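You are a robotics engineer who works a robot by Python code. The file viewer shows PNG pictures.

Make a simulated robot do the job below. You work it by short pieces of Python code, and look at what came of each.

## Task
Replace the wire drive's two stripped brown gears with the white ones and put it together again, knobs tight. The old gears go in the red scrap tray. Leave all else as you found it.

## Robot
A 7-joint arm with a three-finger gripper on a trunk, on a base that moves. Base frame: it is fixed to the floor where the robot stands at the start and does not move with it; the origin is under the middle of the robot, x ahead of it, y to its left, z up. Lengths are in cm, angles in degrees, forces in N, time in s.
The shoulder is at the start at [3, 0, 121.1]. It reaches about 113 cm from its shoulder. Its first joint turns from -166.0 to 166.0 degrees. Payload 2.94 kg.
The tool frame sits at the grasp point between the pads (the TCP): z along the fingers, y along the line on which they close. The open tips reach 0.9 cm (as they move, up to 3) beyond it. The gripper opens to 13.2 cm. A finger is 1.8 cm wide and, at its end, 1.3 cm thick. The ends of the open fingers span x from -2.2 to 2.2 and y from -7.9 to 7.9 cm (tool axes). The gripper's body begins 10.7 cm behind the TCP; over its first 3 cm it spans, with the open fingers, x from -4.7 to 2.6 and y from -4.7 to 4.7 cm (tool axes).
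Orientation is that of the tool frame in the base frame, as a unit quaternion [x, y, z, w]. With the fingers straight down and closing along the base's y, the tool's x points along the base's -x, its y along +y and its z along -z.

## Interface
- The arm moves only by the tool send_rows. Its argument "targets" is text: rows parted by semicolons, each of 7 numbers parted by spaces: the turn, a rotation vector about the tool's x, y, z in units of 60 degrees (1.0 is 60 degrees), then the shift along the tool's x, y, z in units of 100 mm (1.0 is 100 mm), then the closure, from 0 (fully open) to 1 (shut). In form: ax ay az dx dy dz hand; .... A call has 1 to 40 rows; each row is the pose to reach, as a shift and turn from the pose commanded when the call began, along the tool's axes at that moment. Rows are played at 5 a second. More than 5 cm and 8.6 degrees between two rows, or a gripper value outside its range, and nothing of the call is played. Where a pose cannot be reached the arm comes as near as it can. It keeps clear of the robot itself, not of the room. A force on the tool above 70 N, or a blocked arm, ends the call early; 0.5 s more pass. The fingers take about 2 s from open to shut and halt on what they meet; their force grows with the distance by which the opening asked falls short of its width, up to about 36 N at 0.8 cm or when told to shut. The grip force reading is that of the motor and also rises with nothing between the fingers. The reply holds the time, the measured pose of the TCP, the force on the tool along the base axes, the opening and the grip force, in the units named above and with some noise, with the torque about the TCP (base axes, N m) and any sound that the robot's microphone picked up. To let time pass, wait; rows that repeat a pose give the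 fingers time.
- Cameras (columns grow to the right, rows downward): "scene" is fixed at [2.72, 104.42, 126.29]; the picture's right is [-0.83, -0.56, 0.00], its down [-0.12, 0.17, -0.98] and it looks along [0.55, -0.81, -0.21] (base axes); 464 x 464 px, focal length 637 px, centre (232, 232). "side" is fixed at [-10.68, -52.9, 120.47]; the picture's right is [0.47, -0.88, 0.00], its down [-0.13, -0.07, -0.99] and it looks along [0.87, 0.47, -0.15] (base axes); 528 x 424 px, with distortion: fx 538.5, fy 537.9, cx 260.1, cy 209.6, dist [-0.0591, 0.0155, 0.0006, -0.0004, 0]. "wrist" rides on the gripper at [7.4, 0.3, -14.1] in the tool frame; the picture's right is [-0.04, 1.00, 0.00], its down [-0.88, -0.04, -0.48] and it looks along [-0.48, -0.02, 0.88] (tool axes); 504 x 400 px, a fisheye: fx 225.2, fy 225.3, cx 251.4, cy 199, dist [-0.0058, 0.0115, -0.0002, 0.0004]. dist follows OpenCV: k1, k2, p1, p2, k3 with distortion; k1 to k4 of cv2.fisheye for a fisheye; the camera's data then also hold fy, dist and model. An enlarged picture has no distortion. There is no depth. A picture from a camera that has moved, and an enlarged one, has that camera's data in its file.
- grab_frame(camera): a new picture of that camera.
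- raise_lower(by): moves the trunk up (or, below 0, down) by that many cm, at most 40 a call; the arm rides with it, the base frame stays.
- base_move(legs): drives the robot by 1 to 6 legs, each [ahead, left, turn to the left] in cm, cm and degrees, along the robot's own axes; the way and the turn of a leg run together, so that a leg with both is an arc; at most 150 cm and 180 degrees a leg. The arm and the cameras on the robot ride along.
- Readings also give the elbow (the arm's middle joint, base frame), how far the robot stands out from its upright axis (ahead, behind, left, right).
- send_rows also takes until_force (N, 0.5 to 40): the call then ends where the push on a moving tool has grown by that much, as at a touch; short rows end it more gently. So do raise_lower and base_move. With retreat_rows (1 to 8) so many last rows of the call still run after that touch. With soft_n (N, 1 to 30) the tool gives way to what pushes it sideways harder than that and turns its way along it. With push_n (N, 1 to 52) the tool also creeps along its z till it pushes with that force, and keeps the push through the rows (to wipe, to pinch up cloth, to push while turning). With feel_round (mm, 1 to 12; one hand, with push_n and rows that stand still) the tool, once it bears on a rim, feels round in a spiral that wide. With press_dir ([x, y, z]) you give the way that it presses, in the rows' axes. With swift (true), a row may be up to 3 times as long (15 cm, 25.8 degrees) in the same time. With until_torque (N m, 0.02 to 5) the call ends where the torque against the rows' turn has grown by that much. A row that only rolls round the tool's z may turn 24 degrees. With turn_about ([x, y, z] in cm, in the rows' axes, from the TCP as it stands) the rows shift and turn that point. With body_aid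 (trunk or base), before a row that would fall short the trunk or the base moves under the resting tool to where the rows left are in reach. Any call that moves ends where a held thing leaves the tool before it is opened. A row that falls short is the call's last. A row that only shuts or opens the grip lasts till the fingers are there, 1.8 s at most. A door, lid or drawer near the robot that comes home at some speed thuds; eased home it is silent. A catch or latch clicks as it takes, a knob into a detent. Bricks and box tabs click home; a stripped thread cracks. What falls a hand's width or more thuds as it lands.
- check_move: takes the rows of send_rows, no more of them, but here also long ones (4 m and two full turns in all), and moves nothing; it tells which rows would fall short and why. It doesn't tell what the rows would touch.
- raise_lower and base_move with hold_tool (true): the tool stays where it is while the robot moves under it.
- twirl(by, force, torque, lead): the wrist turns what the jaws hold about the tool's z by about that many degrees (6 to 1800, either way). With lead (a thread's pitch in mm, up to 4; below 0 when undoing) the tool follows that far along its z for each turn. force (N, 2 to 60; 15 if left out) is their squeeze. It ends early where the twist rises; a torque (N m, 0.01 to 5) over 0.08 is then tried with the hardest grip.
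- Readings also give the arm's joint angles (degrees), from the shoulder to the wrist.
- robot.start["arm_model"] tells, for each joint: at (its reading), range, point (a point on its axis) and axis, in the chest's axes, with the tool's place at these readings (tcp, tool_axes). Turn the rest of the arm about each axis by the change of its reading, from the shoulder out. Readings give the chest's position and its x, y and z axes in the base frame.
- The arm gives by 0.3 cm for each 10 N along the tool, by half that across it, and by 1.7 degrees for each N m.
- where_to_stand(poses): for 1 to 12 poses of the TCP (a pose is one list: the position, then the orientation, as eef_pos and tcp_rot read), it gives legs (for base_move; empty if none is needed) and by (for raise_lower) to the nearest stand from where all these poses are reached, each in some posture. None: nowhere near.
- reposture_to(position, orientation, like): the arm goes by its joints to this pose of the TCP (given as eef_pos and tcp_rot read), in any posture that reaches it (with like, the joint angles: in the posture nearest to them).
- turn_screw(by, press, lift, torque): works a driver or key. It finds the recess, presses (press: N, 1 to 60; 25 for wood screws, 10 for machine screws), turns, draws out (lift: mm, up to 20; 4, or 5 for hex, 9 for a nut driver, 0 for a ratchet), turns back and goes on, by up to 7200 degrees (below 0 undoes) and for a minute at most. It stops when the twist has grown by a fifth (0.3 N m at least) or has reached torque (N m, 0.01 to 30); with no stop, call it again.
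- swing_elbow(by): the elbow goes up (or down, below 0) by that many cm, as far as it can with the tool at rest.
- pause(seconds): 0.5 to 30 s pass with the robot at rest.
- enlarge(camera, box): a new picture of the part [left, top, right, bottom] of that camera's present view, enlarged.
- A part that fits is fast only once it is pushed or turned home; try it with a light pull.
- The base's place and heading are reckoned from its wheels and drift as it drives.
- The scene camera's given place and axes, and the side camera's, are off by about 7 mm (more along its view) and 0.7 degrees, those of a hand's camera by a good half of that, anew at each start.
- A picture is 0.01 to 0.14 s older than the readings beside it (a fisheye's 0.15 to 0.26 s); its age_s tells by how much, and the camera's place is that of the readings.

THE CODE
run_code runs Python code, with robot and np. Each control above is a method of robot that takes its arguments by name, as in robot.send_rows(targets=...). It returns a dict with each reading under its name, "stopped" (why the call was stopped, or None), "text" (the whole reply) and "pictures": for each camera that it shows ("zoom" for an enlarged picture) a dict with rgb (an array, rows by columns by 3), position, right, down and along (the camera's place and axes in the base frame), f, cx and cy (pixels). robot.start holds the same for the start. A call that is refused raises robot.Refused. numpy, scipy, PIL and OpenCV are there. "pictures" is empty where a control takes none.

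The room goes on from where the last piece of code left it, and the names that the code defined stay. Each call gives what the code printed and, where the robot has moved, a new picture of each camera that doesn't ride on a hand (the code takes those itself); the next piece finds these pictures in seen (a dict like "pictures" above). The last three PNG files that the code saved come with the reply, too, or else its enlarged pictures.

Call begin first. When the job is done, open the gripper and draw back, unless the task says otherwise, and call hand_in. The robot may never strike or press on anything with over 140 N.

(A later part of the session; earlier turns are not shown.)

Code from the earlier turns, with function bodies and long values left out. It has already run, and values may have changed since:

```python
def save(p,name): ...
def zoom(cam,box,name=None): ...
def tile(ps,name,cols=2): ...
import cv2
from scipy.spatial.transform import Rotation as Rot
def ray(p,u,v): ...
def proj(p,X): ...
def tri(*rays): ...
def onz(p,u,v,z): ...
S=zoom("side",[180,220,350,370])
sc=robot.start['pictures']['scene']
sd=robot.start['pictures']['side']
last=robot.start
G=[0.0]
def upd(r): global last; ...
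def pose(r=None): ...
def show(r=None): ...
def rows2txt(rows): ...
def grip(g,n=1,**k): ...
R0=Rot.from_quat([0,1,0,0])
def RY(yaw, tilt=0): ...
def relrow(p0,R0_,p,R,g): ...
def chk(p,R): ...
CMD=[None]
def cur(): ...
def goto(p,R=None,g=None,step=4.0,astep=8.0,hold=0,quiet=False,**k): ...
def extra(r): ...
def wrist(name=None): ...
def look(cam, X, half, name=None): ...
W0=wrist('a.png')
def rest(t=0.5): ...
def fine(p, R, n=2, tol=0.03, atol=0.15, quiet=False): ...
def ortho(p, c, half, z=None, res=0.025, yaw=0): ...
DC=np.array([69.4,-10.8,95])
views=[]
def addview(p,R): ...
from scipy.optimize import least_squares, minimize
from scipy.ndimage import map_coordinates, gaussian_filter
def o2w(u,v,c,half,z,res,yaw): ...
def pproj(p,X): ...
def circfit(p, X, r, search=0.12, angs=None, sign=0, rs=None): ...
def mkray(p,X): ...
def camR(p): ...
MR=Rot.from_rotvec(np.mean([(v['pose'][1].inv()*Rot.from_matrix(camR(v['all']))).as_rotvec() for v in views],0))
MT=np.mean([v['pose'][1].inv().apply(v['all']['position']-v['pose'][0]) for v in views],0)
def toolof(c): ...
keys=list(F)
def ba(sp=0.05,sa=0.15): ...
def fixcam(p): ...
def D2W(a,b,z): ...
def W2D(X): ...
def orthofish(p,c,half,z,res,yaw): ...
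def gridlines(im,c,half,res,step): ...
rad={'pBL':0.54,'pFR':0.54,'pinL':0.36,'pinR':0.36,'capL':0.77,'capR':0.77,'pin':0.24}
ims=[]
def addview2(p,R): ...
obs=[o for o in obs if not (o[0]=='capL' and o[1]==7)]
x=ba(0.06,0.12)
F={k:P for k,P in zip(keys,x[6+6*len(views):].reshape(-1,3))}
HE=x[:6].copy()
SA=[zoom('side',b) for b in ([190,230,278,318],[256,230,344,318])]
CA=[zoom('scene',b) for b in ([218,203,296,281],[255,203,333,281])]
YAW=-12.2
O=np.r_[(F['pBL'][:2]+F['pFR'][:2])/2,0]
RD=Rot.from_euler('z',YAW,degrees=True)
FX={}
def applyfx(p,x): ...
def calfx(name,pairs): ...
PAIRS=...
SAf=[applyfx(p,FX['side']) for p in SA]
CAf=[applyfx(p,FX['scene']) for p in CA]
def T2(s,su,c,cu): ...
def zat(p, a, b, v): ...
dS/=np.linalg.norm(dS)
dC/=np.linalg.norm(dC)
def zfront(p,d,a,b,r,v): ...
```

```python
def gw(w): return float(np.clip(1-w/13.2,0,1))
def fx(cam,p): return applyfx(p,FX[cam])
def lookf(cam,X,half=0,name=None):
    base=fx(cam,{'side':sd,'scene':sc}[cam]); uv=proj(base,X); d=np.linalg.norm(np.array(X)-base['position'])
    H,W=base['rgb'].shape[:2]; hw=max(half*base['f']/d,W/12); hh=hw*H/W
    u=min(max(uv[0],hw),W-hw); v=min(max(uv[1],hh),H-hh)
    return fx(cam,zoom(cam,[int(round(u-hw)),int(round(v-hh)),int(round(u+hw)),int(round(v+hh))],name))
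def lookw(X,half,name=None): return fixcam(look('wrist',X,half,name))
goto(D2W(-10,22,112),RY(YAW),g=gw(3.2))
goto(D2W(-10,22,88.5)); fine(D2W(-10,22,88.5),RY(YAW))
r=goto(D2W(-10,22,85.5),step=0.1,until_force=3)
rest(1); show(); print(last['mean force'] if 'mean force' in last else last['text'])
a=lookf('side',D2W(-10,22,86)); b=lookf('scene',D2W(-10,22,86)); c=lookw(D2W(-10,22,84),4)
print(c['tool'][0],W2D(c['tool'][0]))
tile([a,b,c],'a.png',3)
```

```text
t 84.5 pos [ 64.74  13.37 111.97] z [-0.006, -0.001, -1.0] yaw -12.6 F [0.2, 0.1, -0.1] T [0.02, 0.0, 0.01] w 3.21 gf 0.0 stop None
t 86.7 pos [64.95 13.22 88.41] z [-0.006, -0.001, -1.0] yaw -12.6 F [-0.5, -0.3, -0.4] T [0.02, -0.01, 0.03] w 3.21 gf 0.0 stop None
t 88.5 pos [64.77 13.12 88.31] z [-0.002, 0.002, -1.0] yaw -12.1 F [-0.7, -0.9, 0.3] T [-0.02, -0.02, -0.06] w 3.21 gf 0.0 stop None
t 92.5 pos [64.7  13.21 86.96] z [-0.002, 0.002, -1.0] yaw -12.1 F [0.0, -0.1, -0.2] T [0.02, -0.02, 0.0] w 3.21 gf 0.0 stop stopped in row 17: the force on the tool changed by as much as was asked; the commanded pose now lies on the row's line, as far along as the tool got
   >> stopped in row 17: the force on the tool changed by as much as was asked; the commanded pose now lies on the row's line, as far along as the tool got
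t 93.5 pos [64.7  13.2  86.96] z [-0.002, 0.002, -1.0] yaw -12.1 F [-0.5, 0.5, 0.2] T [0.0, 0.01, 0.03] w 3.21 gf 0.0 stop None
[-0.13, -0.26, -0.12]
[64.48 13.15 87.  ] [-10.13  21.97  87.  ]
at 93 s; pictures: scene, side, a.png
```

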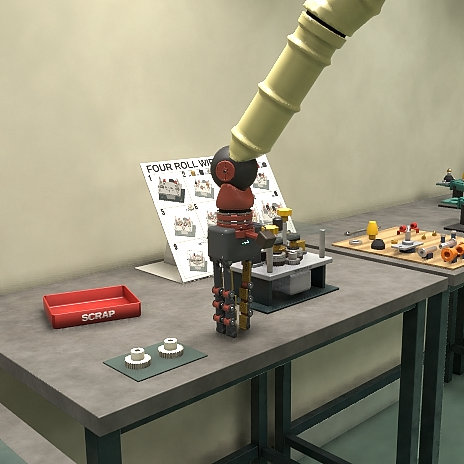

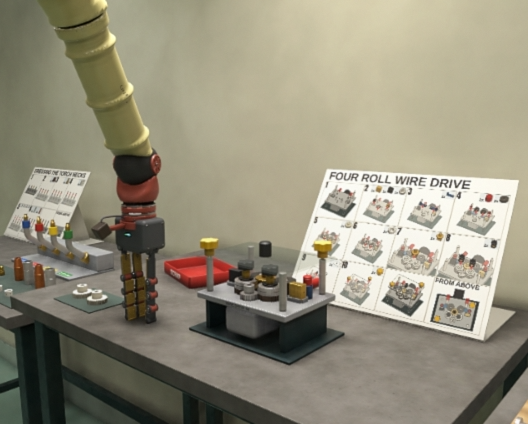

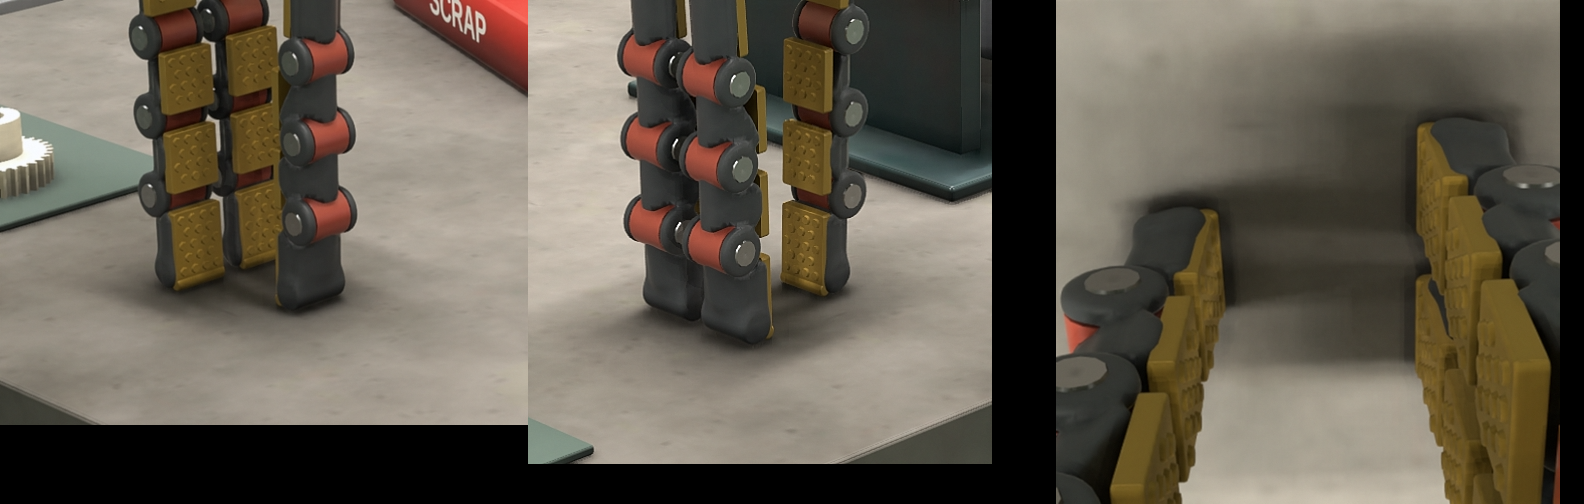

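```python
ZT=83.95
def meas():
    return toolof(robot.grab_frame(camera="wrist")['pictures']['wrist'])
def yawof(R):
    M=R.as_matrix(); return np.degrees(np.arctan2(-M[0,1],M[1,1]))
def desc(t,R): return 'D %s yaw %.2f tilt %s'%(W2D(t),yawof(R)-YAW,np.degrees(RD.inv().apply(R.apply([0,0,1]))[:2]))
def nudge(d,rv=(0,0,0),n=2,**k):
    # d, rv in base axes (cm, degrees), from the commanded pose
    Rm=pose()[1]; dt=Rm.inv().apply(d); rt=Rm.inv().apply(rv)
    return upd(robot.send_rows(targets=rows2txt([[*(rt/60),*(dt/10),G[0]]]*n),**k))
def fine2(p,R,n=2,tol=0.04,atol=0.2,quiet=False):
    p=np.array(p,float)
    for i in range(n+1):
        t,Rm=meas(); e=p-t; eR=(R*Rm.inv()).as_rotvec(degrees=True)
        if (np.abs(e).max()<tol and np.linalg.norm(eR)<atol) or i==n: break
        nudge(e,eR)
    CMD[0]=(p,R)
    if not quiet: print('fine',i,desc(t,Rm))
def at(a,b,z,yaw=0,fin=False,**k):
    r=goto(D2W(a,b,z),RY(YAW+yaw),**k)
    if fin: fine2(D2W(a,b,z),RY(YAW+yaw))
    return r
def og(p,a,b,z,half,res=0.015,step=1):
    c=D2W(a,b,z); return gridlines(ortho(p,c,half,z,res,YAW),c,half,res,step)
CMD[0]=None
at(-10,22,108,g=gw(7))
at(-5.5+7.5,8.2,108,fin=True); rest(); pa=lookw(D2W(-5.5,8.2,100.45),2.6)
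at(5.5+7.5,-8.2,108,fin=True); rest(); pb=lookw(D2W(5.5,-8.2,100.45),2.6)
tile([og(pa,-5.5,8.2,100.45,2.5,0.01),og(pb,5.5,-8.2,100.45,2.5,0.01)],'a.png')
```

```text
t 95.2 pos [ 64.63  13.02 107.95] z [0.002, -0.0, -1.0] yaw -12.5 F [-0.4, -0.1, -0.2] T [0.03, 0.0, 0.02] w 7.0 gf 0.1 stop None
t 97.3 pos [ 73.36  -3.11 107.97] z [0.002, -0.0, -1.0] yaw -12.5 F [0.2, 0.0, 0.0] T [0.02, -0.02, 0.01] w 7.0 gf 0.1 stop None
fine 2 D [  1.99   8.3  108.3 ] yaw 0.22 tilt [-0.01 -0.02]
t 101.8 pos [ 80.99 -21.31 107.97] z [0.0, 0.0, -1.0] yaw -11.9 F [0.4, 0.2, -0.3] T [0.01, 0.05, 0.02] w 7.0 gf 0.1 stop None
fine 2 D [ 12.9   -8.08 107.98] yaw 0.07 tilt [ 0.22 -0.29]
at 104 s; pictures: scene, side, a.png
```

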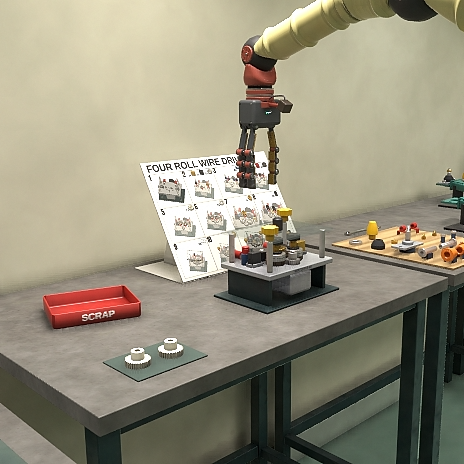

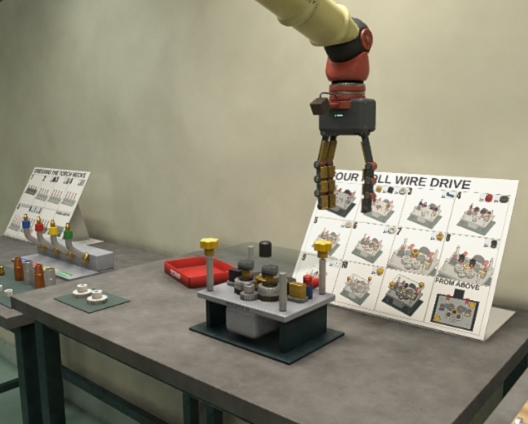

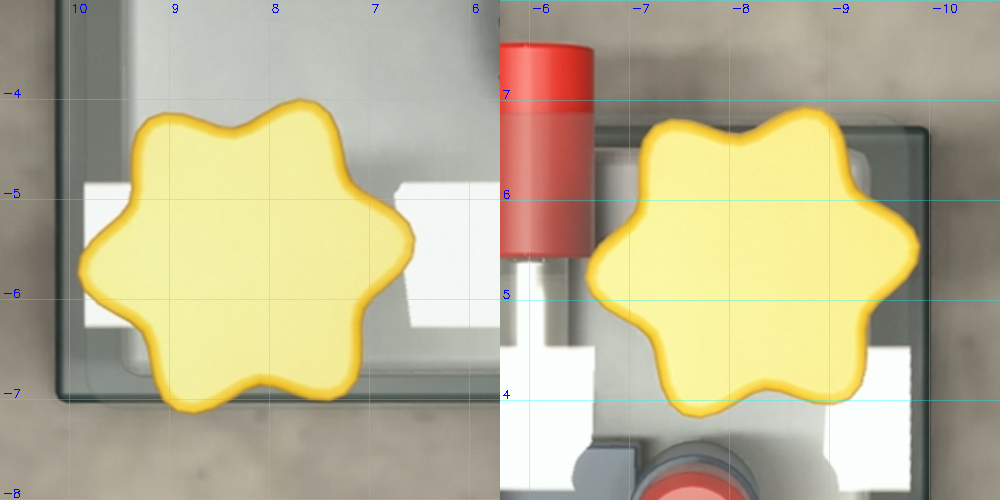

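```python
def starfit(p,X,r0,amp,nl=6):
    im=gaussian_filter(np.asarray(p['rgb']).astype(float),(0.8,0.8,0))
    th=np.radians(np.arange(0,360,3)); X=np.array(X,float)
    rr=np.arange(r0-amp-0.35,r0+amp+0.35,0.005)
    P=np.stack([X[0]+np.outer(np.cos(th),rr),X[1]+np.outer(np.sin(th),rr),np.full((len(th),len(rr)),X[2])],-1)
    uv=pproj(p,P); I=np.stack([map_coordinates(im[...,c],[uv[...,1],uv[...,0]],order=1,mode='nearest') for c in range(3)],-1)
    g=np.linalg.norm(np.gradient(gaussian_filter(I,(0,1.5,0)),axis=1),axis=-1); g=np.minimum(g,np.percentile(g,97))
    return th,rr,P,g
def yfit(p,X):
    # outline of a yellow knob seen from straight above
    im=ortho(p,X,2.4,X[2],0.01,YAW).astype(int); m=((im[...,0]-im[...,2])>45)&(im[...,1]>0.62*im[...,0])
    m=cv2.morphologyEx(m.astype(np.uint8),cv2.MORPH_OPEN,np.ones((5,5)))
    c=max(cv2.findContours(m,cv2.RETR_EXTERNAL,cv2.CHAIN_APPROX_NONE)[0],key=cv2.contourArea); M=cv2.moments(c); u,v=M['m10']/M['m00'],M['m01']/M['m00']
    q=c[:,0].astype(float)-[u,v]; ang=np.arctan2(-q[:,0],-q[:,1]); r=np.hypot(*q.T)*0.01
    ph=np.degrees(np.angle(np.sum((r-r.mean())*np.exp(6j*ang))))/6
    return W2D(o2w(u,v,X,2.4,X[2],0.01,YAW)),round(ph,1),round(r.min(),2),round(r.max(),2)
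print(yfit(pa,D2W(-5.5,8.2,100.35)),yfit(pb,D2W(5.5,-8.2,100.35)))
X=D2W(5.5,-8.2,100.35)
def probe(tag):
    p=lookw(X,2.6); t,R=p['tool']; f=yfit(p,X)[0]
    print(tag,'cam',desc(t,R),'| eef',desc(*pose()),'| knob',f,'rel',R.inv().apply(O+RD.apply(f)-t))
probe('start')
for d in [(0.1,0,0),(0.1,0,0),(-0.1,0,0),(-0.1,0,0),(0,0.1,0),(0,0.1,0),(0,-0.1,0),(0,-0.1,0),(0,0,0)]:
    nudge(RD.apply(d)); rest(); probe(d)
```

```text
(array([ -5.57,   8.23, 100.35]), np.float64(-24.3), np.float64(1.31), np.float64(1.72)) (array([  5.38,  -8.23, 100.35]), np.float64(-24.4), np.float64(1.3), np.float64(1.7))
start cam D [ 12.89  -8.07 107.94] yaw 0.08 tilt [ 0.19 -0.29] | eef D [ 13.14  -8.1  108.09] yaw 0.15 tilt [ 0.14 -0.22] | knob [  5.38  -8.23 100.35] rel [ 7.54 -0.1   7.57]
(0.1, 0, 0) cam D [ 13.18  -8.04 108.03] yaw 0.29 tilt [ 0.23 -0.25] | eef D [ 13.2   -7.97 108.05] yaw 0.15 tilt [ 0.14 -0.22] | knob [  5.56  -8.24 100.35] rel [ 7.65 -0.12  7.65]
(0.1, 0, 0) cam D [ 13.09  -8.15 108.15] yaw 0.03 tilt [ 0.13 -0.29] | eef D [ 13.37  -8.04 108.06] yaw 0.15 tilt [ 0.14 -0.22] | knob [  5.33  -8.33 100.35] rel [ 7.78 -0.13  7.79]
(-0.1, 0, 0) cam D [ 13.11  -8.12 108.07] yaw 0.20 tilt [ 0.28 -0.31] | eef D [ 13.2   -8.16 108.03] yaw 0.15 tilt [ 0.14 -0.22] | knob [  5.47  -8.26 100.35] rel [ 7.69 -0.07  7.69]
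(-0.1, 0, 0) cam D [ 13.19  -8.   108.03] yaw 0.15 tilt [ 0.19 -0.25] | eef D [ 13.04  -8.05 108.09] yaw 0.15 tilt [ 0.14 -0.22] | knob [  5.63  -8.2  100.35] rel [ 7.58 -0.14  7.66]
(0, 0.1, 0) cam D [ 13.08  -7.91 108.04] yaw 0.21 tilt [ 0.19 -0.18] | eef D [ 13.33  -7.89 108.1 ] yaw 0.15 tilt [ 0.14 -0.22] | knob [  5.49  -8.19 100.35] rel [ 7.62 -0.23  7.67]
(0, 0.1, 0) cam D [ 13.07  -7.71 108.02] yaw 0.14 tilt [ 0.21 -0.32] | eef D [ 13.13  -7.71 107.92] yaw 0.15 tilt [ 0.14 -0.22] | knob [  5.53  -8.17 100.35] rel [ 7.57 -0.4   7.64]
(0, -0.1, 0) cam D [ 13.01  -8.   108.12] yaw 0.17 tilt [ 0.22 -0.28] | eef D [ 13.14  -7.92 107.95] yaw 0.15 tilt [ 0.14 -0.22] | knob [  5.49  -8.32 100.35] rel [ 7.55 -0.26  7.74]
(0, -0.1, 0) cam D [ 12.94  -7.98 108.07] yaw 0.18 tilt [ 0.06 -0.3 ] | eef D [ 13.2   -8.04 108.02] yaw 0.15 tilt [ 0.14 -0.22] | knob [  5.44  -8.17 100.35] rel [ 7.51 -0.12  7.71]
(0, 0, 0) cam D [ 12.93  -7.99 108.08] yaw 0.18 tilt [ 0.07 -0.3 ] | eef D [ 13.19  -8.04 108.03] yaw 0.15 tilt [ 0.14 -0.22] | knob [  5.42  -8.17 100.35] rel [ 7.52 -0.12  7.72]
at 113 s; pictures: scene, side, 339_zoom.png, 343_zoom.png, 347_zoom.png
```

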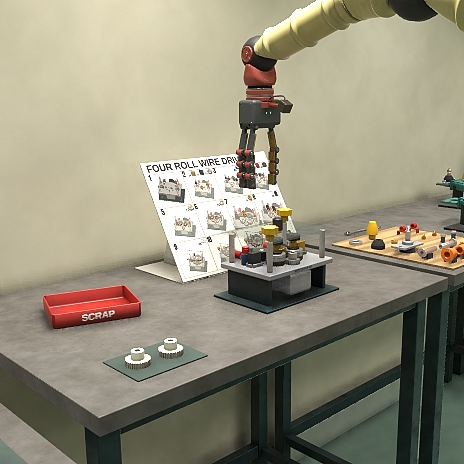

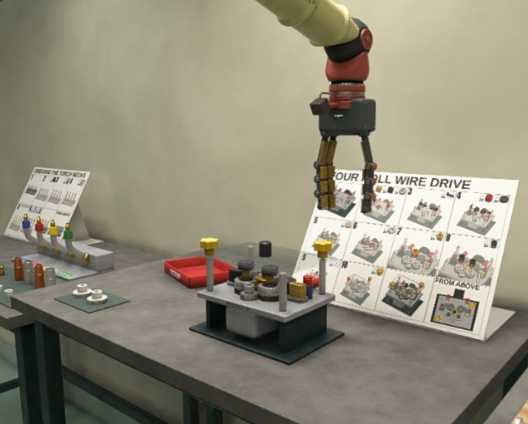

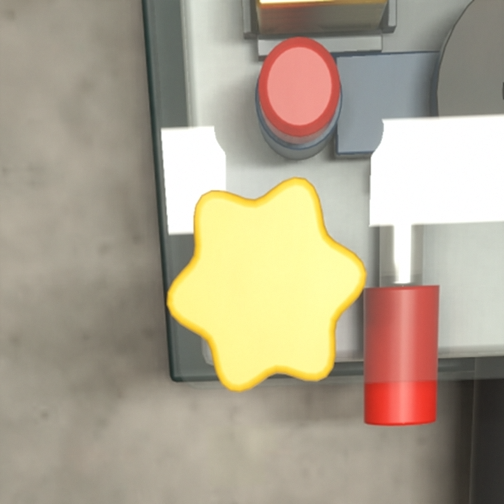

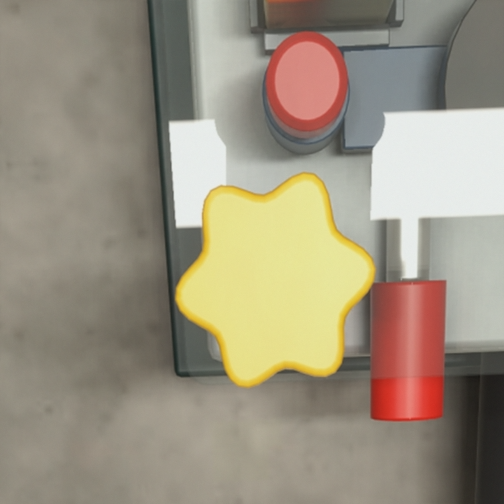

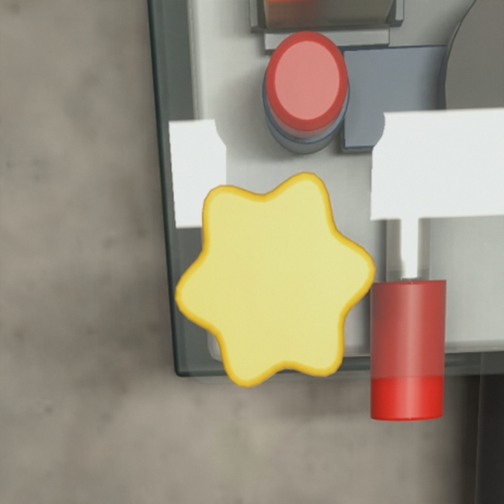

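```python
def mkR(yaw,ta=0,tb=0):
    # tool z leans by ta (toward +a), tb (toward +b), degrees
    return RD*Rot.from_rotvec([tb,-ta,0],degrees=True)*Rot.from_euler('z',yaw,degrees=True)*R0
CMD[0]=(D2W(13.0,-8.04,108.05),mkR(0.16,0.17,-0.25)); print(desc(*CMD[0]))
def cmdcam(p):
    t,R=CMD[0]; Rc=(R*Rot.from_rotvec(HE[3:],degrees=True)*MR).as_matrix()
    q=dict(p); q.update(position=t+R.apply(MT+HE[:3]),right=Rc[:,0],down=Rc[:,1],along=Rc[:,2],tool=toolof(p)); return q
def lookc(X,half,name=None):
    t,R=CMD[0]; base=cmdcam(W0); uv=proj(base,X); d=np.linalg.norm(np.array(X)-base['position'])
    hw=max(half*base['f']/d,42); u=min(max(uv[0],hw),504-hw); v=min(max(uv[1],hw),400-hw)
    return cmdcam(zoom('wrist',[int(round(u-hw)),int(round(v-hw)),int(round(u+hw)),int(round(v+hw))],name))
def st(tag=''):
    r=last; Fd=RD.inv().apply(r.get('mean force',r['force'])); Td=RD.inv().apply(r['torque'])
    print(tag,'t',r['time_s'],desc(*pose()),'F',Fd.round(1),'T',Td,'w',r['grip_width'],'gf',r['finger_force'],'j7',r['joint angles'][6])
def mv(a,b,z,yaw=None,g=None,tag='',**k):
    # yaw in the drive frame; long turns go through the middle of the wrist's range
    p0,Rc=cur(); y0=(yawof(Rc)-YAW+180)%360-180
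    if yaw is None: yaw=y0
    p=D2W(a,b,z)
    if abs(yaw-y0)>170: goto((p0+p)/2,RY(YAW+(yaw+y0)/2),g=g,quiet=True,**k)
    if np.linalg.norm(p-p0)<0.5: k.setdefault('astep',20)
    r=goto(p,RY(YAW+yaw),g=g,quiet=True,**k); st(tag); return r
def here():
    p,R=cur(); return (*W2D(p),(yawof(R)-YAW+180)%360-180)
mv(5.5,-8.2,105,-24.3,g=gw(4.6)); rest()
p=lookc(D2W(5.5,-8.2,100.4),3); print(desc(*p['tool']))
im=og(p,5.5,-8.2,100.4,2.5,0.01)
def drawstar(im,ph,r0=1.5,amp=0.19,res=0.01,off=(0,0)):
    n=im.shape[0]; th=np.radians(np.arange(0,360,1)); r=r0+amp*np.cos(6*(th-np.radians(ph)))
    for t_,r_ in zip(th[::3],r[::3]): cv2.circle(im,(int((n-1)/2-(r_*np.sin(t_)+off[1])/res),int((n-1)/2-(r_*np.cos(t_)+off[0])/res)),1,(255,0,0),-1)
    return im
tile([drawstar(im,-24.3),lookf('side',D2W(5.5,-8.2,101)),lookf('scene',D2W(5.5,-8.2,101))],'a.png',3)
```

```text
D [ 13.    -8.04 108.05] yaw 0.16 tilt [ 0.17 -0.25]
 t 114.5 D [  5.64  -8.3  105.03] yaw -24.16 tilt [-0.31  0.38] F [ 0.5 -0.1 -0.1] T [-0.01  0.02  0.01] w 4.58 gf 0.1 j7 20.2
D [  5.55  -8.29 105.01] yaw -24.06 tilt [-0.31  0.32]
at 115 s; pictures: scene, side, a.png
```

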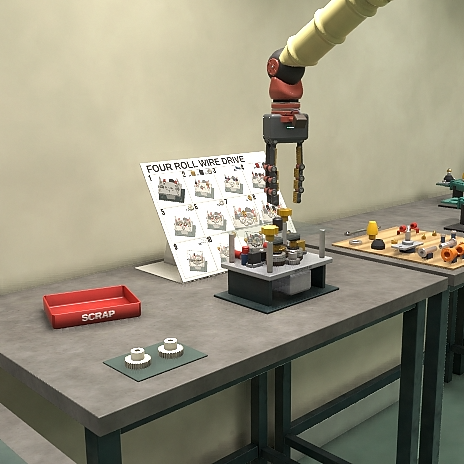

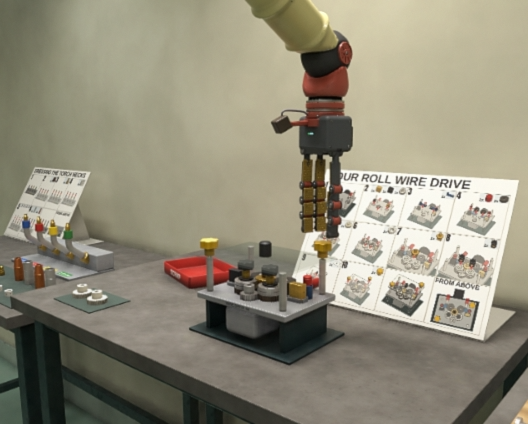

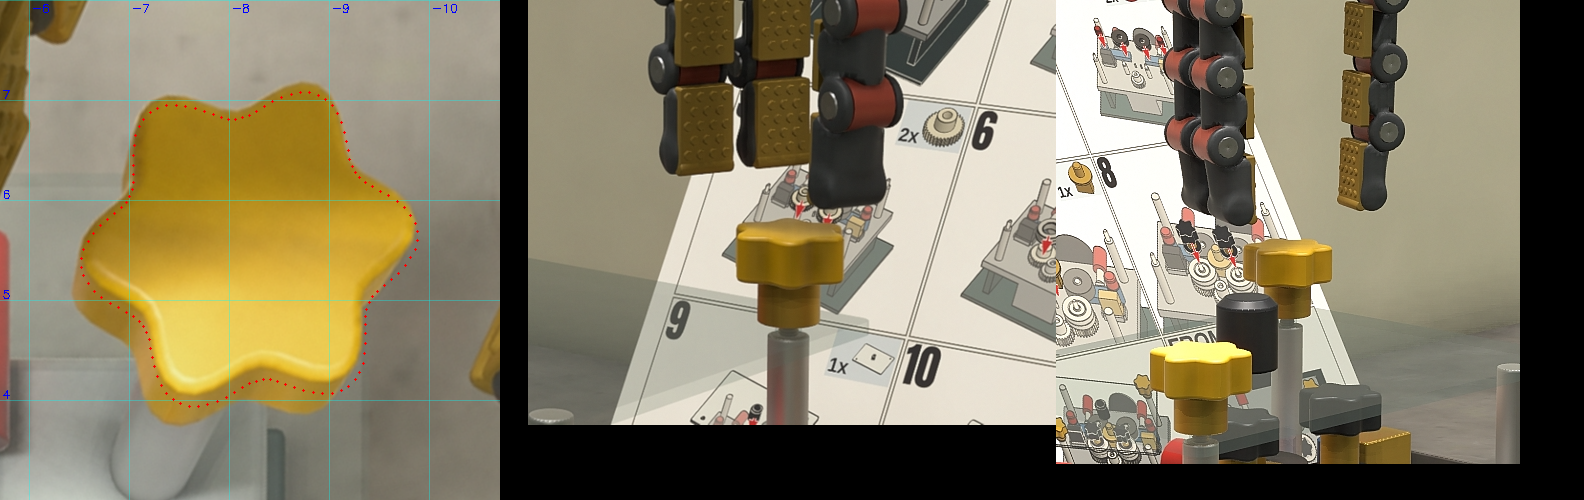

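```python
def retilt(quiet=False):
    # fold the measured lean into the commanded-pose estimate (no motion)
    t,R=meas(); p,Rc=cur(); 
    ax=np.cross(Rc.apply([0,0,1]),R.apply([0,0,1])); CMD[0]=(p,Rot.from_rotvec(ax)*Rc)
    if not quiet: print('meas',desc(t,R))
def sq(w,n=3,tag='grip'):
    r=grip(gw(w),n); extra(r); rest(0.6); st(tag); return r
retilt()
mv(5.57,-8.19,101.6,-24.3,step=1.0,until_force=6); rest(); st()
p=lookc(D2W(5.57,-8.19,100.4),3); print(desc(*p['tool']))
im=drawstar(og(p,5.57,-8.19,100.4,2.5,0.01),-24.3)
sq(2.6)
tile([im,lookf('side',D2W(5.5,-8.2,100)),lookc(D2W(5.57,-8.19,100.4),3)],'a.png',3)
```

```text
meas D [  5.55  -8.29 105.01] yaw -24.06 tilt [-0.31  0.32]
 t 116.9 D [  5.69  -8.1  101.54] yaw -24.05 tilt [0.01 0.11] F [-0.3 -0.4  0.3] T [ 0.06 -0.04 -0.01] w 4.58 gf 0.2 j7 20.4
 t 117.4 D [  5.68  -8.11 101.55] yaw -24.05 tilt [0.01 0.11] F [ 0.1  0.3 -0.4] T [ 0.01 -0.01 -0.03] w 4.58 gf 0.2 j7 20.4
D [  5.6   -8.13 101.68] yaw -24.07 tilt [0.06 0.03]
grip t 119.3 D [  5.56  -8.28 101.68] yaw -24.05 tilt [ 0.31 -0.38] F [-2.4 -1.   0.3] T [0.01 0.   0.  ] w 3.17 gf 19.7 j7 20.8
at 119 s; pictures: scene, side, a.png
```

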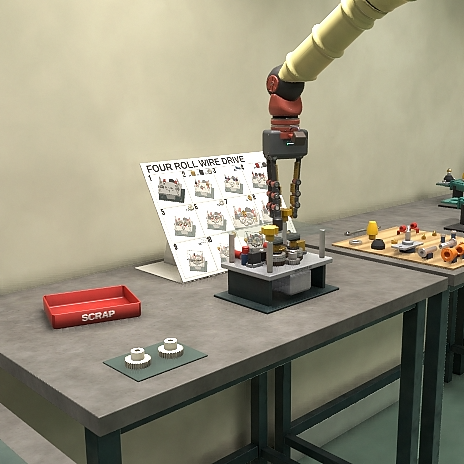

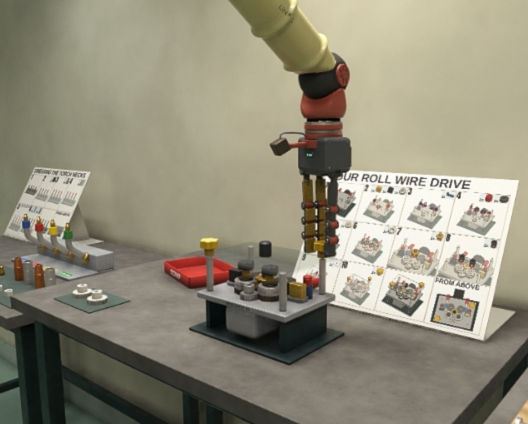

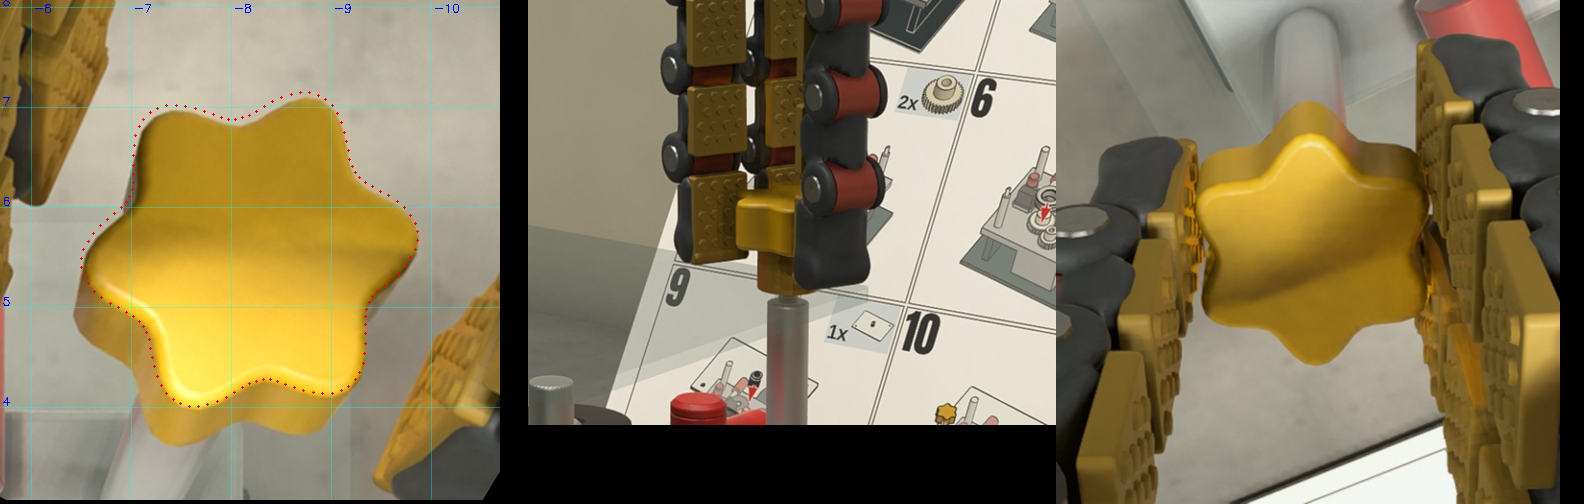

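```python
B0=lookf('side',D2W(5.5,-8.2,99)); 
sq(2.2)
for y in (-21,-17,-12,-5,5,20,35.7):
    r=mv(5.55,-8.2,101.6+(y+24.3)/360*0.15,y,astep=3,until_torque=1.2,tag='y%g'%y)
    if r['stopped']: break
B1=lookf('side',D2W(5.5,-8.2,99))
tile([B0,B1,lookc(D2W(5.57,-8.19,100.4),3)],'a.png',3)
```

```text
grip t 121.1 D [  5.56  -8.29 101.68] yaw -23.91 tilt [ 0.31 -0.38] F [-2.9 -1.5  0.5] T [-0.01 -0.03 -0.02] w 3.17 gf 34.1 j7 20.8
y-21 t 121.8 D [  5.56  -8.29 101.68] yaw -21.41 tilt [ 0.32 -0.26] F [-2.1 -0.9 -0.4] T [ 0.   -0.05 -0.11] w 3.17 gf 34.3 j7 18.0
y-17 t 122.5 D [  5.57  -8.29 101.68] yaw -16.98 tilt [ 0.34 -0.13] F [-4.  -0.9  0.1] T [-0.06 -0.02 -0.06] w 3.17 gf 34.9 j7 13.7
y-12 t 123.1 D [  5.58  -8.3  101.68] yaw -12.29 tilt [ 0.23 -0.11] F [-2.8 -1.5 -0.5] T [ 0.01 -0.05 -0.06] w 3.17 gf 34.9 j7 8.8
y-5 t 123.9 D [  5.58  -8.3  101.68] yaw -5.05 tilt [ 0.24 -0.1 ] F [-2.2 -0.4  0.2] T [ 0.01 -0.09 -0.06] w 3.17 gf 35.3 j7 1.7
y5 t 125.0 D [  5.59  -8.31 101.69] yaw 4.63 tilt [ 0.24 -0.08] F [-2.  -0.6  0.4] T [-0.03 -0.02 -0.03] w 3.17 gf 34.7 j7 -8.3
y20 t 126.2 D [  5.61  -8.3  101.69] yaw 19.65 tilt [0.11 0.03] F [-2.4 -1.2  0.8] T [ 0.01 -0.07 -0.04] w 3.17 gf 34.7 j7 -23.3
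y35.7 t 127.7 D [  5.62  -8.29 101.69] yaw 35.52 tilt [0.06 0.15] F [-2.6 -1.8 -0.1] T [ 0.14  0.09 -0.05] w 3.17 gf 34.2 j7 -39.1
at 128 s; pictures: scene, side, a.png
```

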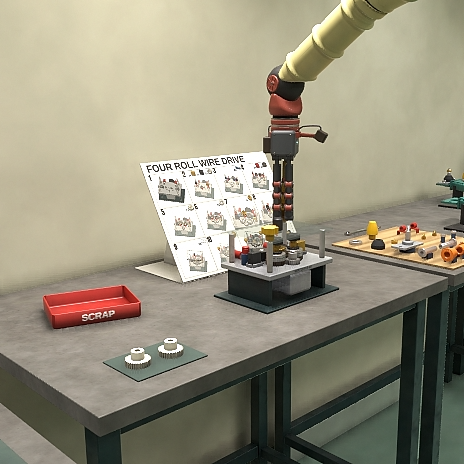

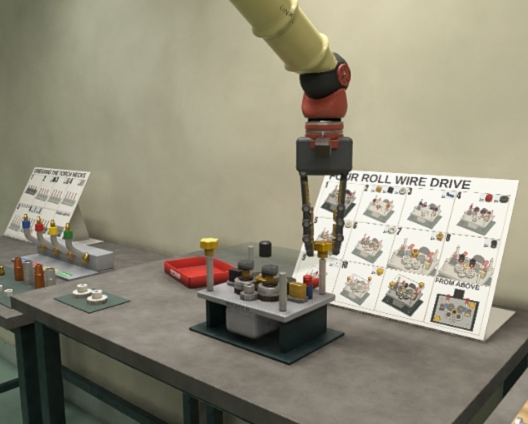

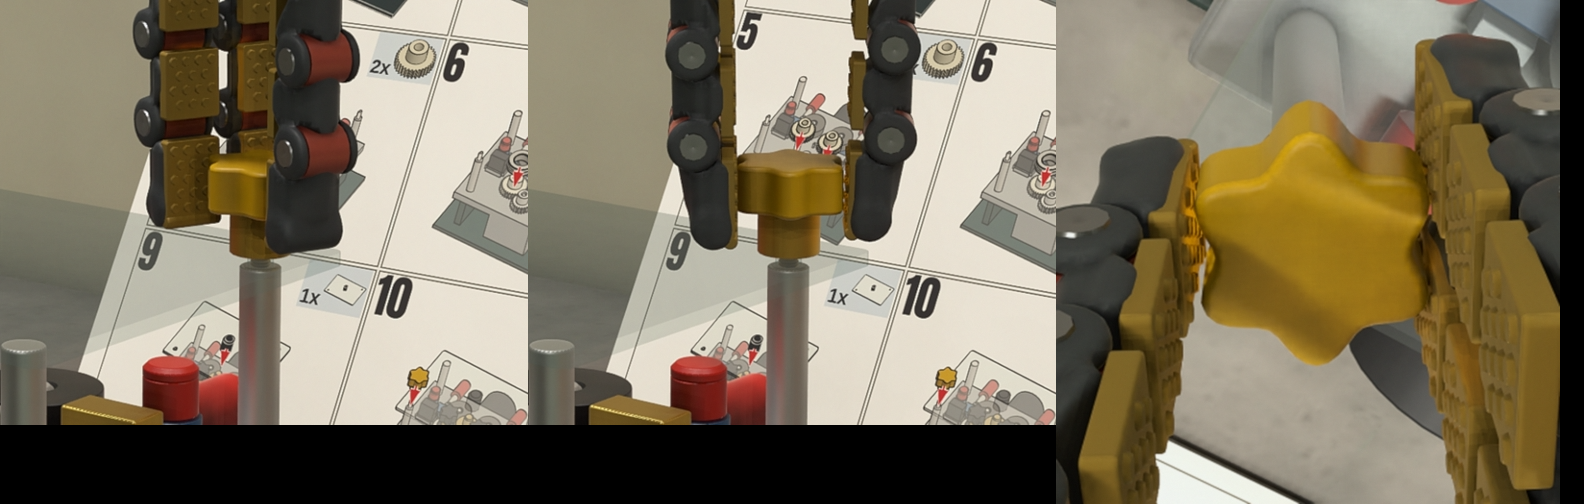

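```python
def Fd(r=None):
    r=r or last; return RD.inv().apply(r.get('mean force',r['force']))
def turn(a,b,z,yaw,astep=20,hold=2,tag='',**k):
    # roll about the upright tool from the present yaw to the given one (no wrap), shifting to (a,b,z)
    a0,b0,z0,y0=here(); p0,Rc=cur()
    n=max(1,int(np.ceil(abs(yaw-y0)/astep))); rows=[]
    for i in range(1,n+1):
        s=i/n; d=Rc.inv().apply((D2W(a,b,z)-p0)*s)/10
        rows.append([0,0,-(yaw-y0)*s/60,*d,G[0]])
    rows+=[rows[-1]]*hold
    r=upd(robot.send_rows(targets=rows2txt(rows),**k))
    if r['stopped'] is None: CMD[0]=(D2W(a,b,z),Rc*Rot.from_euler('z',-(yaw-y0),degrees=True))
    else:
        ym=(yawof(pose()[1])-YAW+180)%360-180; s=np.clip((ym-y0)/(yaw-y0),0,1)
        CMD[0]=(p0+(D2W(a,b,z)-p0)*s,Rc*Rot.from_euler('z',-(ym-y0),degrees=True))
    st(tag); extra(r); return r
def vshift(pa,pb,box):
    x0,y0,x1,y1=box; A=np.asarray(pa['rgb']).astype(np.float32)[y0:y1,x0:x1]; B=np.asarray(pb['rgb']).astype(np.float32)[y0-60:y1+20,x0:x1]
    m=cv2.matchTemplate(B,A,cv2.TM_SQDIFF)[:,0]; return 60-m.argmin()
ka,kb=5.5,-8.22
sq(2.6)
turn(ka,kb,101.7,155.7,tag='stroke')
sq(4.2,1,'open')
turn(ka,kb,101.7,-144.3,astep=23,tag='back')
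sq(2.6,1)
turn(ka,kb,101.82,155.7,tag='stroke')
mv(ka,kb,101.97,hold=3,tag='pull')
mv(ka,kb,101.82,hold=3,tag='relax')
B2=lookf('side',D2W(5.5,-8.2,99)); 
tile([B1,B2,lookc(D2W(5.57,-8.19,100.4),3)],'a.png',3)
```

```text
grip t 129.0 D [  5.62  -8.29 101.69] yaw 35.74 tilt [ 0.05 -0.1 ] F [-0.4 -2.8 -0.2] T [0.15 0.16 0.  ] w 3.17 gf 19.0 j7 -39.5
stroke t 130.9 D [  5.68  -8.24 101.69] yaw 155.73 tilt [ 0.34 -0.04] F [ 0.8  1.3 -0.2] T [0.13 0.07 0.05] w 3.17 gf 19.4 j7 -159.3
open t 132.2 D [  5.56  -8.29 101.68] yaw 155.73 tilt [ 0.34 -0.04] F [-0.1  0.3 -0. ] T [ 0.01 -0.02 -0.01] w 4.26 gf 0.1 j7 -159.3
back t 135.5 D [  5.61  -8.23 101.81] yaw -144.26 tilt [ 0.05 -0.1 ] F [-0.1  0.3  0.3] T [ 0.02 -0.03  0.  ] w 4.26 gf 0.1 j7 140.7
grip t 137.7 D [  5.63  -8.23 101.7 ] yaw -144.15 tilt [-0.1  -0.05] F [-1.4  2.5 -0.2] T [ 0.18  0.11 -0.03] w 3.16 gf 19.9 j7 140.6
stroke t 141.2 D [  5.63  -8.05 101.82] yaw 156.20 tilt [-0.11  0.01] F [-1.8  2.8  0.7] T [ 0.16  0.15 -0.01] w 3.16 gf 19.7 j7 -159.8
pull t 142.1 D [  5.63  -8.05 101.82] yaw 156.20 tilt [-0.11  0.01] F [ 0.2  4.5 -1.8] T [0.17 0.08 0.  ] w 3.16 gf 19.5 j7 -159.9
relax t 143.0 D [  5.62  -8.04 101.82] yaw 156.20 tilt [0. 0.] F [-0.7  3.5 -0.1] T [ 0.15  0.07 -0.01] w 3.16 gf 20.0 j7 -159.8
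at 143 s; pictures: scene, side, a.png
```

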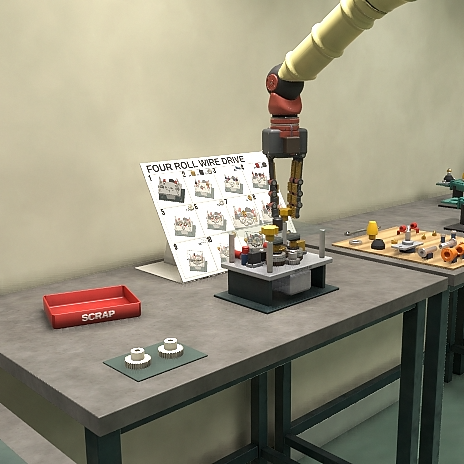

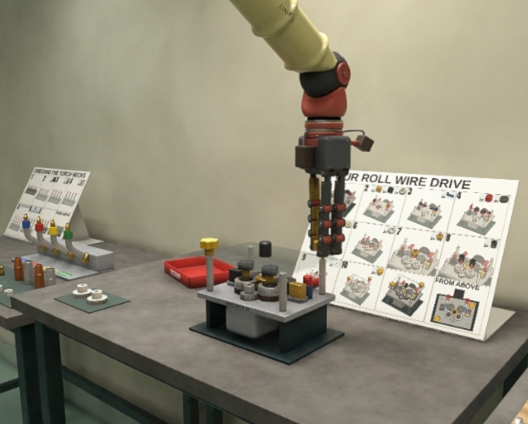

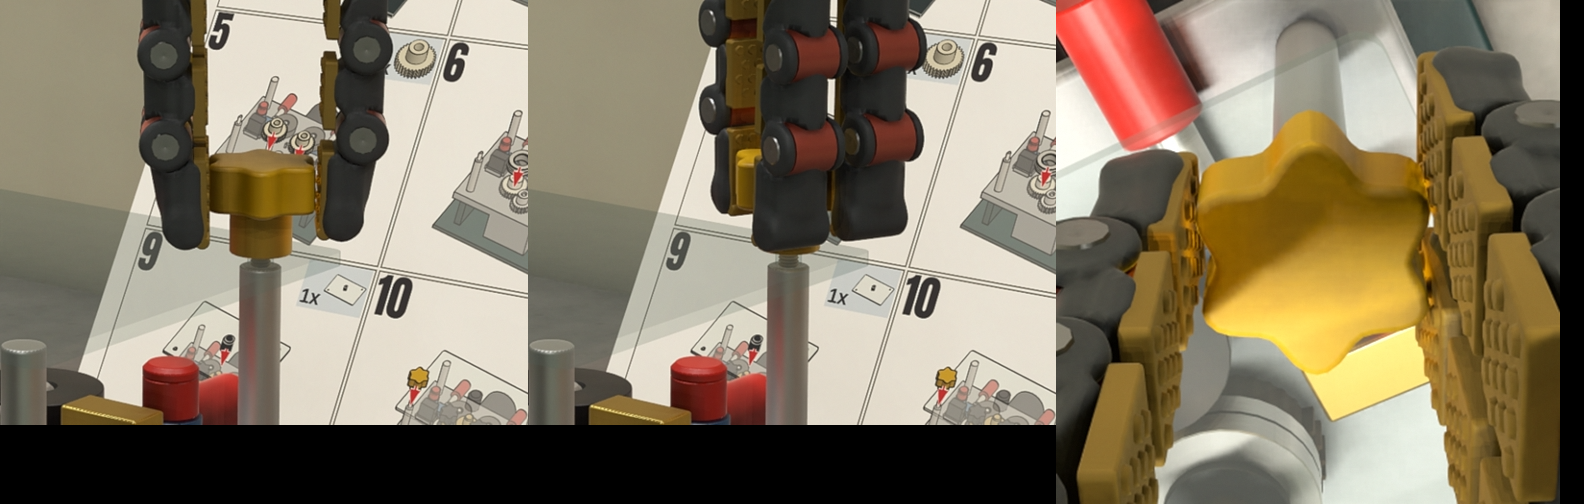

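```python
TOT={'yB':480}
def undo(name,ka,kb,z,y_lo,y_hi,wg,wo,pitch=0.1,nmax=4,pull=0.3):
    # starts gripping at y_hi after a stroke; ends holding the part when it is free
    for i in range(nmax):
        sq(wo,1,'open'); turn(ka,kb,z,y_lo,astep=23,tag='back'); sq(wg,1)
        z+=pitch*(y_hi-y_lo)/360; turn(ka,kb,z,y_hi,tag='stroke'); TOT[name]+=y_hi-y_lo
        f0=Fd()[2]; mv(ka,kb,z+pull,hold=4,tag='pull'); f1=Fd()[2]
        if f1>-2.0:
            mv(ka,kb,z+pull+0.2,hold=4,tag='pull2')
            if Fd()[2]>-2.5: print('FREE after',TOT[name],'z',z); return True,z
        mv(ka,kb,z,hold=1,tag='relax')
    return False,z
free,z=undo('yB',ka,kb,101.82,-144.3,155.7,2.6,4.2,nmax=3)
B3=lookf('side',D2W(5.5,-8.2,99)); 
tile([B3,lookf('scene',D2W(5.5,-8.2,99)),lookc(D2W(5.57,-8.19,100.4),3)],'a.png',3)
```

```text
open t 144.7 D [  5.72  -8.36 101.91] yaw 155.73 tilt [ 0.08 -0.35] F [-0.  -0.2  0. ] T [-0.03 -0.03 -0.02] w 4.25 gf 0.0 j7 -159.0
back t 148.5 D [  5.66  -8.31 101.75] yaw -144.37 tilt [ 0.2  -0.16] F [ 0.1 -0.2  0.2] T [0.03 0.04 0.01] w 4.25 gf 0.1 j7 140.8
grip t 150.5 D [  5.65  -8.24 101.85] yaw -144.48 tilt [-0.1  -0.05] F [-2.7  2.2  0.7] T [-0.02 -0.02 -0.03] w 3.13 gf 20.5 j7 140.9
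stroke t 154.0 D [  5.69  -8.23 102.  ] yaw 155.98 tilt [ 0.11 -0.01] F [ 0.1  4.1 -0.2] T [0.15 0.13 0.01] w 3.13 gf 19.8 j7 -159.6
pull t 155.1 D [  5.69  -8.23 102.  ] yaw 155.98 tilt [0.13 0.1 ] F [ 1.4  4.5 -5.4] T [ 0.15  0.01 -0.03] w 3.13 gf 20.9 j7 -159.6
relax t 155.6 D [  5.68  -8.22 102.  ] yaw 155.98 tilt [0.13 0.1 ] F [-1.   3.6  1. ] T [ 0.15  0.08 -0.03] w 3.13 gf 20.1 j7 -159.6
open t 157.6 D [  5.67  -8.22 101.88] yaw 155.98 tilt [0.13 0.1 ] F [-0.  -0.1 -0. ] T [ 0.02 -0.01  0.  ] w 4.26 gf 0.0 j7 -159.6
back t 161.2 D [  5.64  -8.06 101.97] yaw -144.48 tilt [ 0.13 -0.57] F [-0.2  0.1 -0.1] T [-0.01  0.02  0.  ] w 4.26 gf 0.1 j7 141.4
grip t 163.4 D [  5.6   -8.07 101.96] yaw -144.15 tilt [ 0.26 -0.01] F [-0.1  2.  -0.1] T [ 0.   -0.05  0.02] w 3.15 gf 20.4 j7 140.7
stroke t 167.1 D [  5.59  -8.18 102.  ] yaw 155.84 tilt [0. 0.] F [-0.5  0.9 -0. ] T [ 0.05 -0.01  0.01] w 3.15 gf 20.8 j7 -159.3
pull t 168.1 D [  5.59  -8.19 102.  ] yaw 155.73 tilt [0. 0.] F [ 0.4  1.8 -6.4] T [ 0.02 -0.04  0.04] w 3.15 gf 20.4 j7 -159.3
relax t 168.6 D [  5.59  -8.19 102.  ] yaw 155.73 tilt [ 0.11 -0.01] F [-0.3  2.7  0.3] T [0.02 0.06 0.02] w 3.15 gf 20.5 j7 -159.2
open t 170.2 D [  5.63  -8.3  101.95] yaw 155.73 tilt [0. 0.] F [-0.1 -0.2  0.1] T [-0.01 -0.01  0.01] w 4.21 gf 0.0 j7 -159.3
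back t 173.5 D [  5.65  -8.2  102.07] yaw -144.62 tilt [ 0.08 -0.47] F [-0.2 -0.2  0.1] T [ 0.02 -0.01  0.03] w 4.21 gf 0.0 j7 141.4
grip t 175.5 D [  5.6   -8.16 102.06] yaw -144.03 tilt [ 0.15 -0.06] F [-0.7  1.7  0. ] T [-0.02 -0.04  0.03] w 3.16 gf 19.9 j7 140.7
stroke t 179.5 D [  5.66  -8.12 102.03] yaw 156.09 tilt [-0.02 -0.23] F [-0.2  1.3  0.1] T [-0.05 -0.02  0.02] w 3.16 gf 20.5 j7 -159.4
pull t 180.6 D [  5.65  -8.12 102.03] yaw 156.09 tilt [ 0.22 -0.14] F [ 2.7  2.8 -4.2] T [-0.03 -0.07  0.04] w 3.16 gf 20.0 j7 -159.5
relax t 181.1 D [  5.65  -8.12 102.03] yaw 156.09 tilt [ 0.22 -0.14] F [2.9 4.2 0.4] T [-0.02 -0.    0.03] w 3.16 gf 20.3 j7 -159.5
at 181 s; pictures: scene, side, a.png
```

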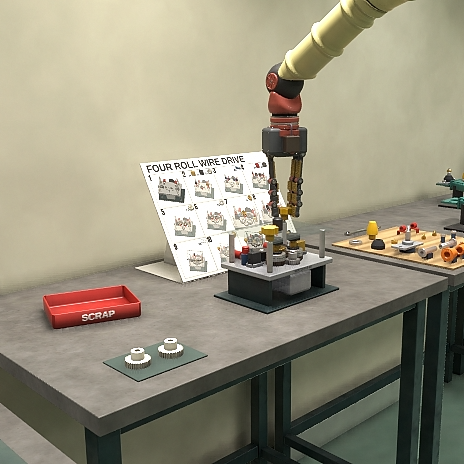

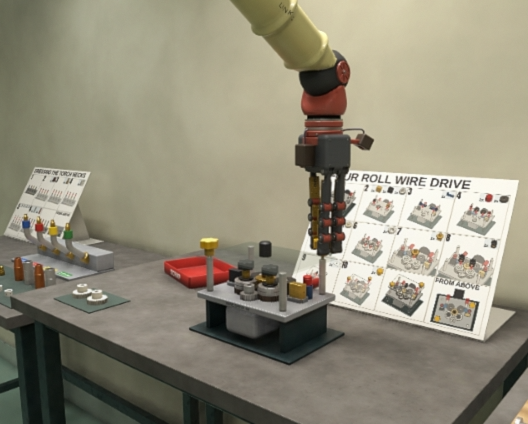

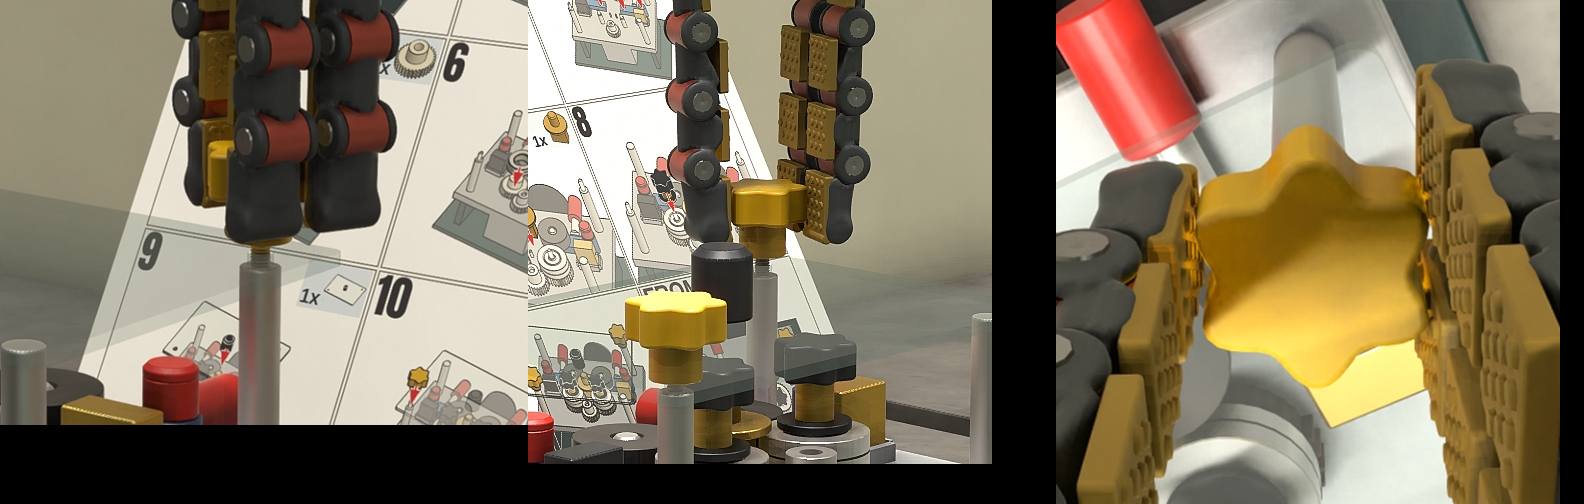

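```python
free,z=undo('yB',ka,kb,z,-144.3,155.7,2.6,4.2,nmax=4)
B3=lookf('side',D2W(5.5,-8.2,99)); 
tile([B3,lookf('scene',D2W(5.5,-8.2,99)),lookc(D2W(5.57,-8.19,100.4),3)],'a.png',3)
```

```text
open t 183.5 D [  5.66  -8.16 102.04] yaw 155.95 tilt [-0.02 -0.23] F [-0.2 -0.1  0. ] T [ 0.02 -0.01 -0.01] w 4.23 gf 0.0 j7 -159.4
back t 186.8 D [  5.69  -8.36 102.05] yaw -144.62 tilt [ 0.14 -0.31] F [-0.4 -0.2  0.2] T [ 0.04 -0.   -0.01] w 4.23 gf 0.0 j7 141.3
grip t 188.7 D [  5.6   -8.17 102.08] yaw -144.37 tilt [ 0.24 -0.27] F [-0.2  4.  -0. ] T [-0.   -0.09  0.01] w 3.16 gf 20.1 j7 141.1
stroke t 192.3 D [  5.67  -8.3  102.15] yaw 155.84 tilt [ 0.34 -0.04] F [ 0.4  2.  -0.3] T [ 0.   -0.02  0.02] w 3.16 gf 20.2 j7 -159.4
pull t 193.4 D [  5.68  -8.27 102.41] yaw 155.84 tilt [ 0.34 -0.04] F [-0.1  0.8 -0.3] T [ 0.03  0.01 -0.01] w 3.16 gf 20.4 j7 -159.3
pull2 t 194.5 D [  5.7   -8.3  102.67] yaw 155.84 tilt [ 0.46 -0.05] F [ 0.1  0.2 -0.4] T [-0.03 -0.01 -0.02] w 3.16 gf 20.7 j7 -159.3
FREE after 1680.0 z 102.15333333333331
at 195 s; pictures: scene, side, a.png
```

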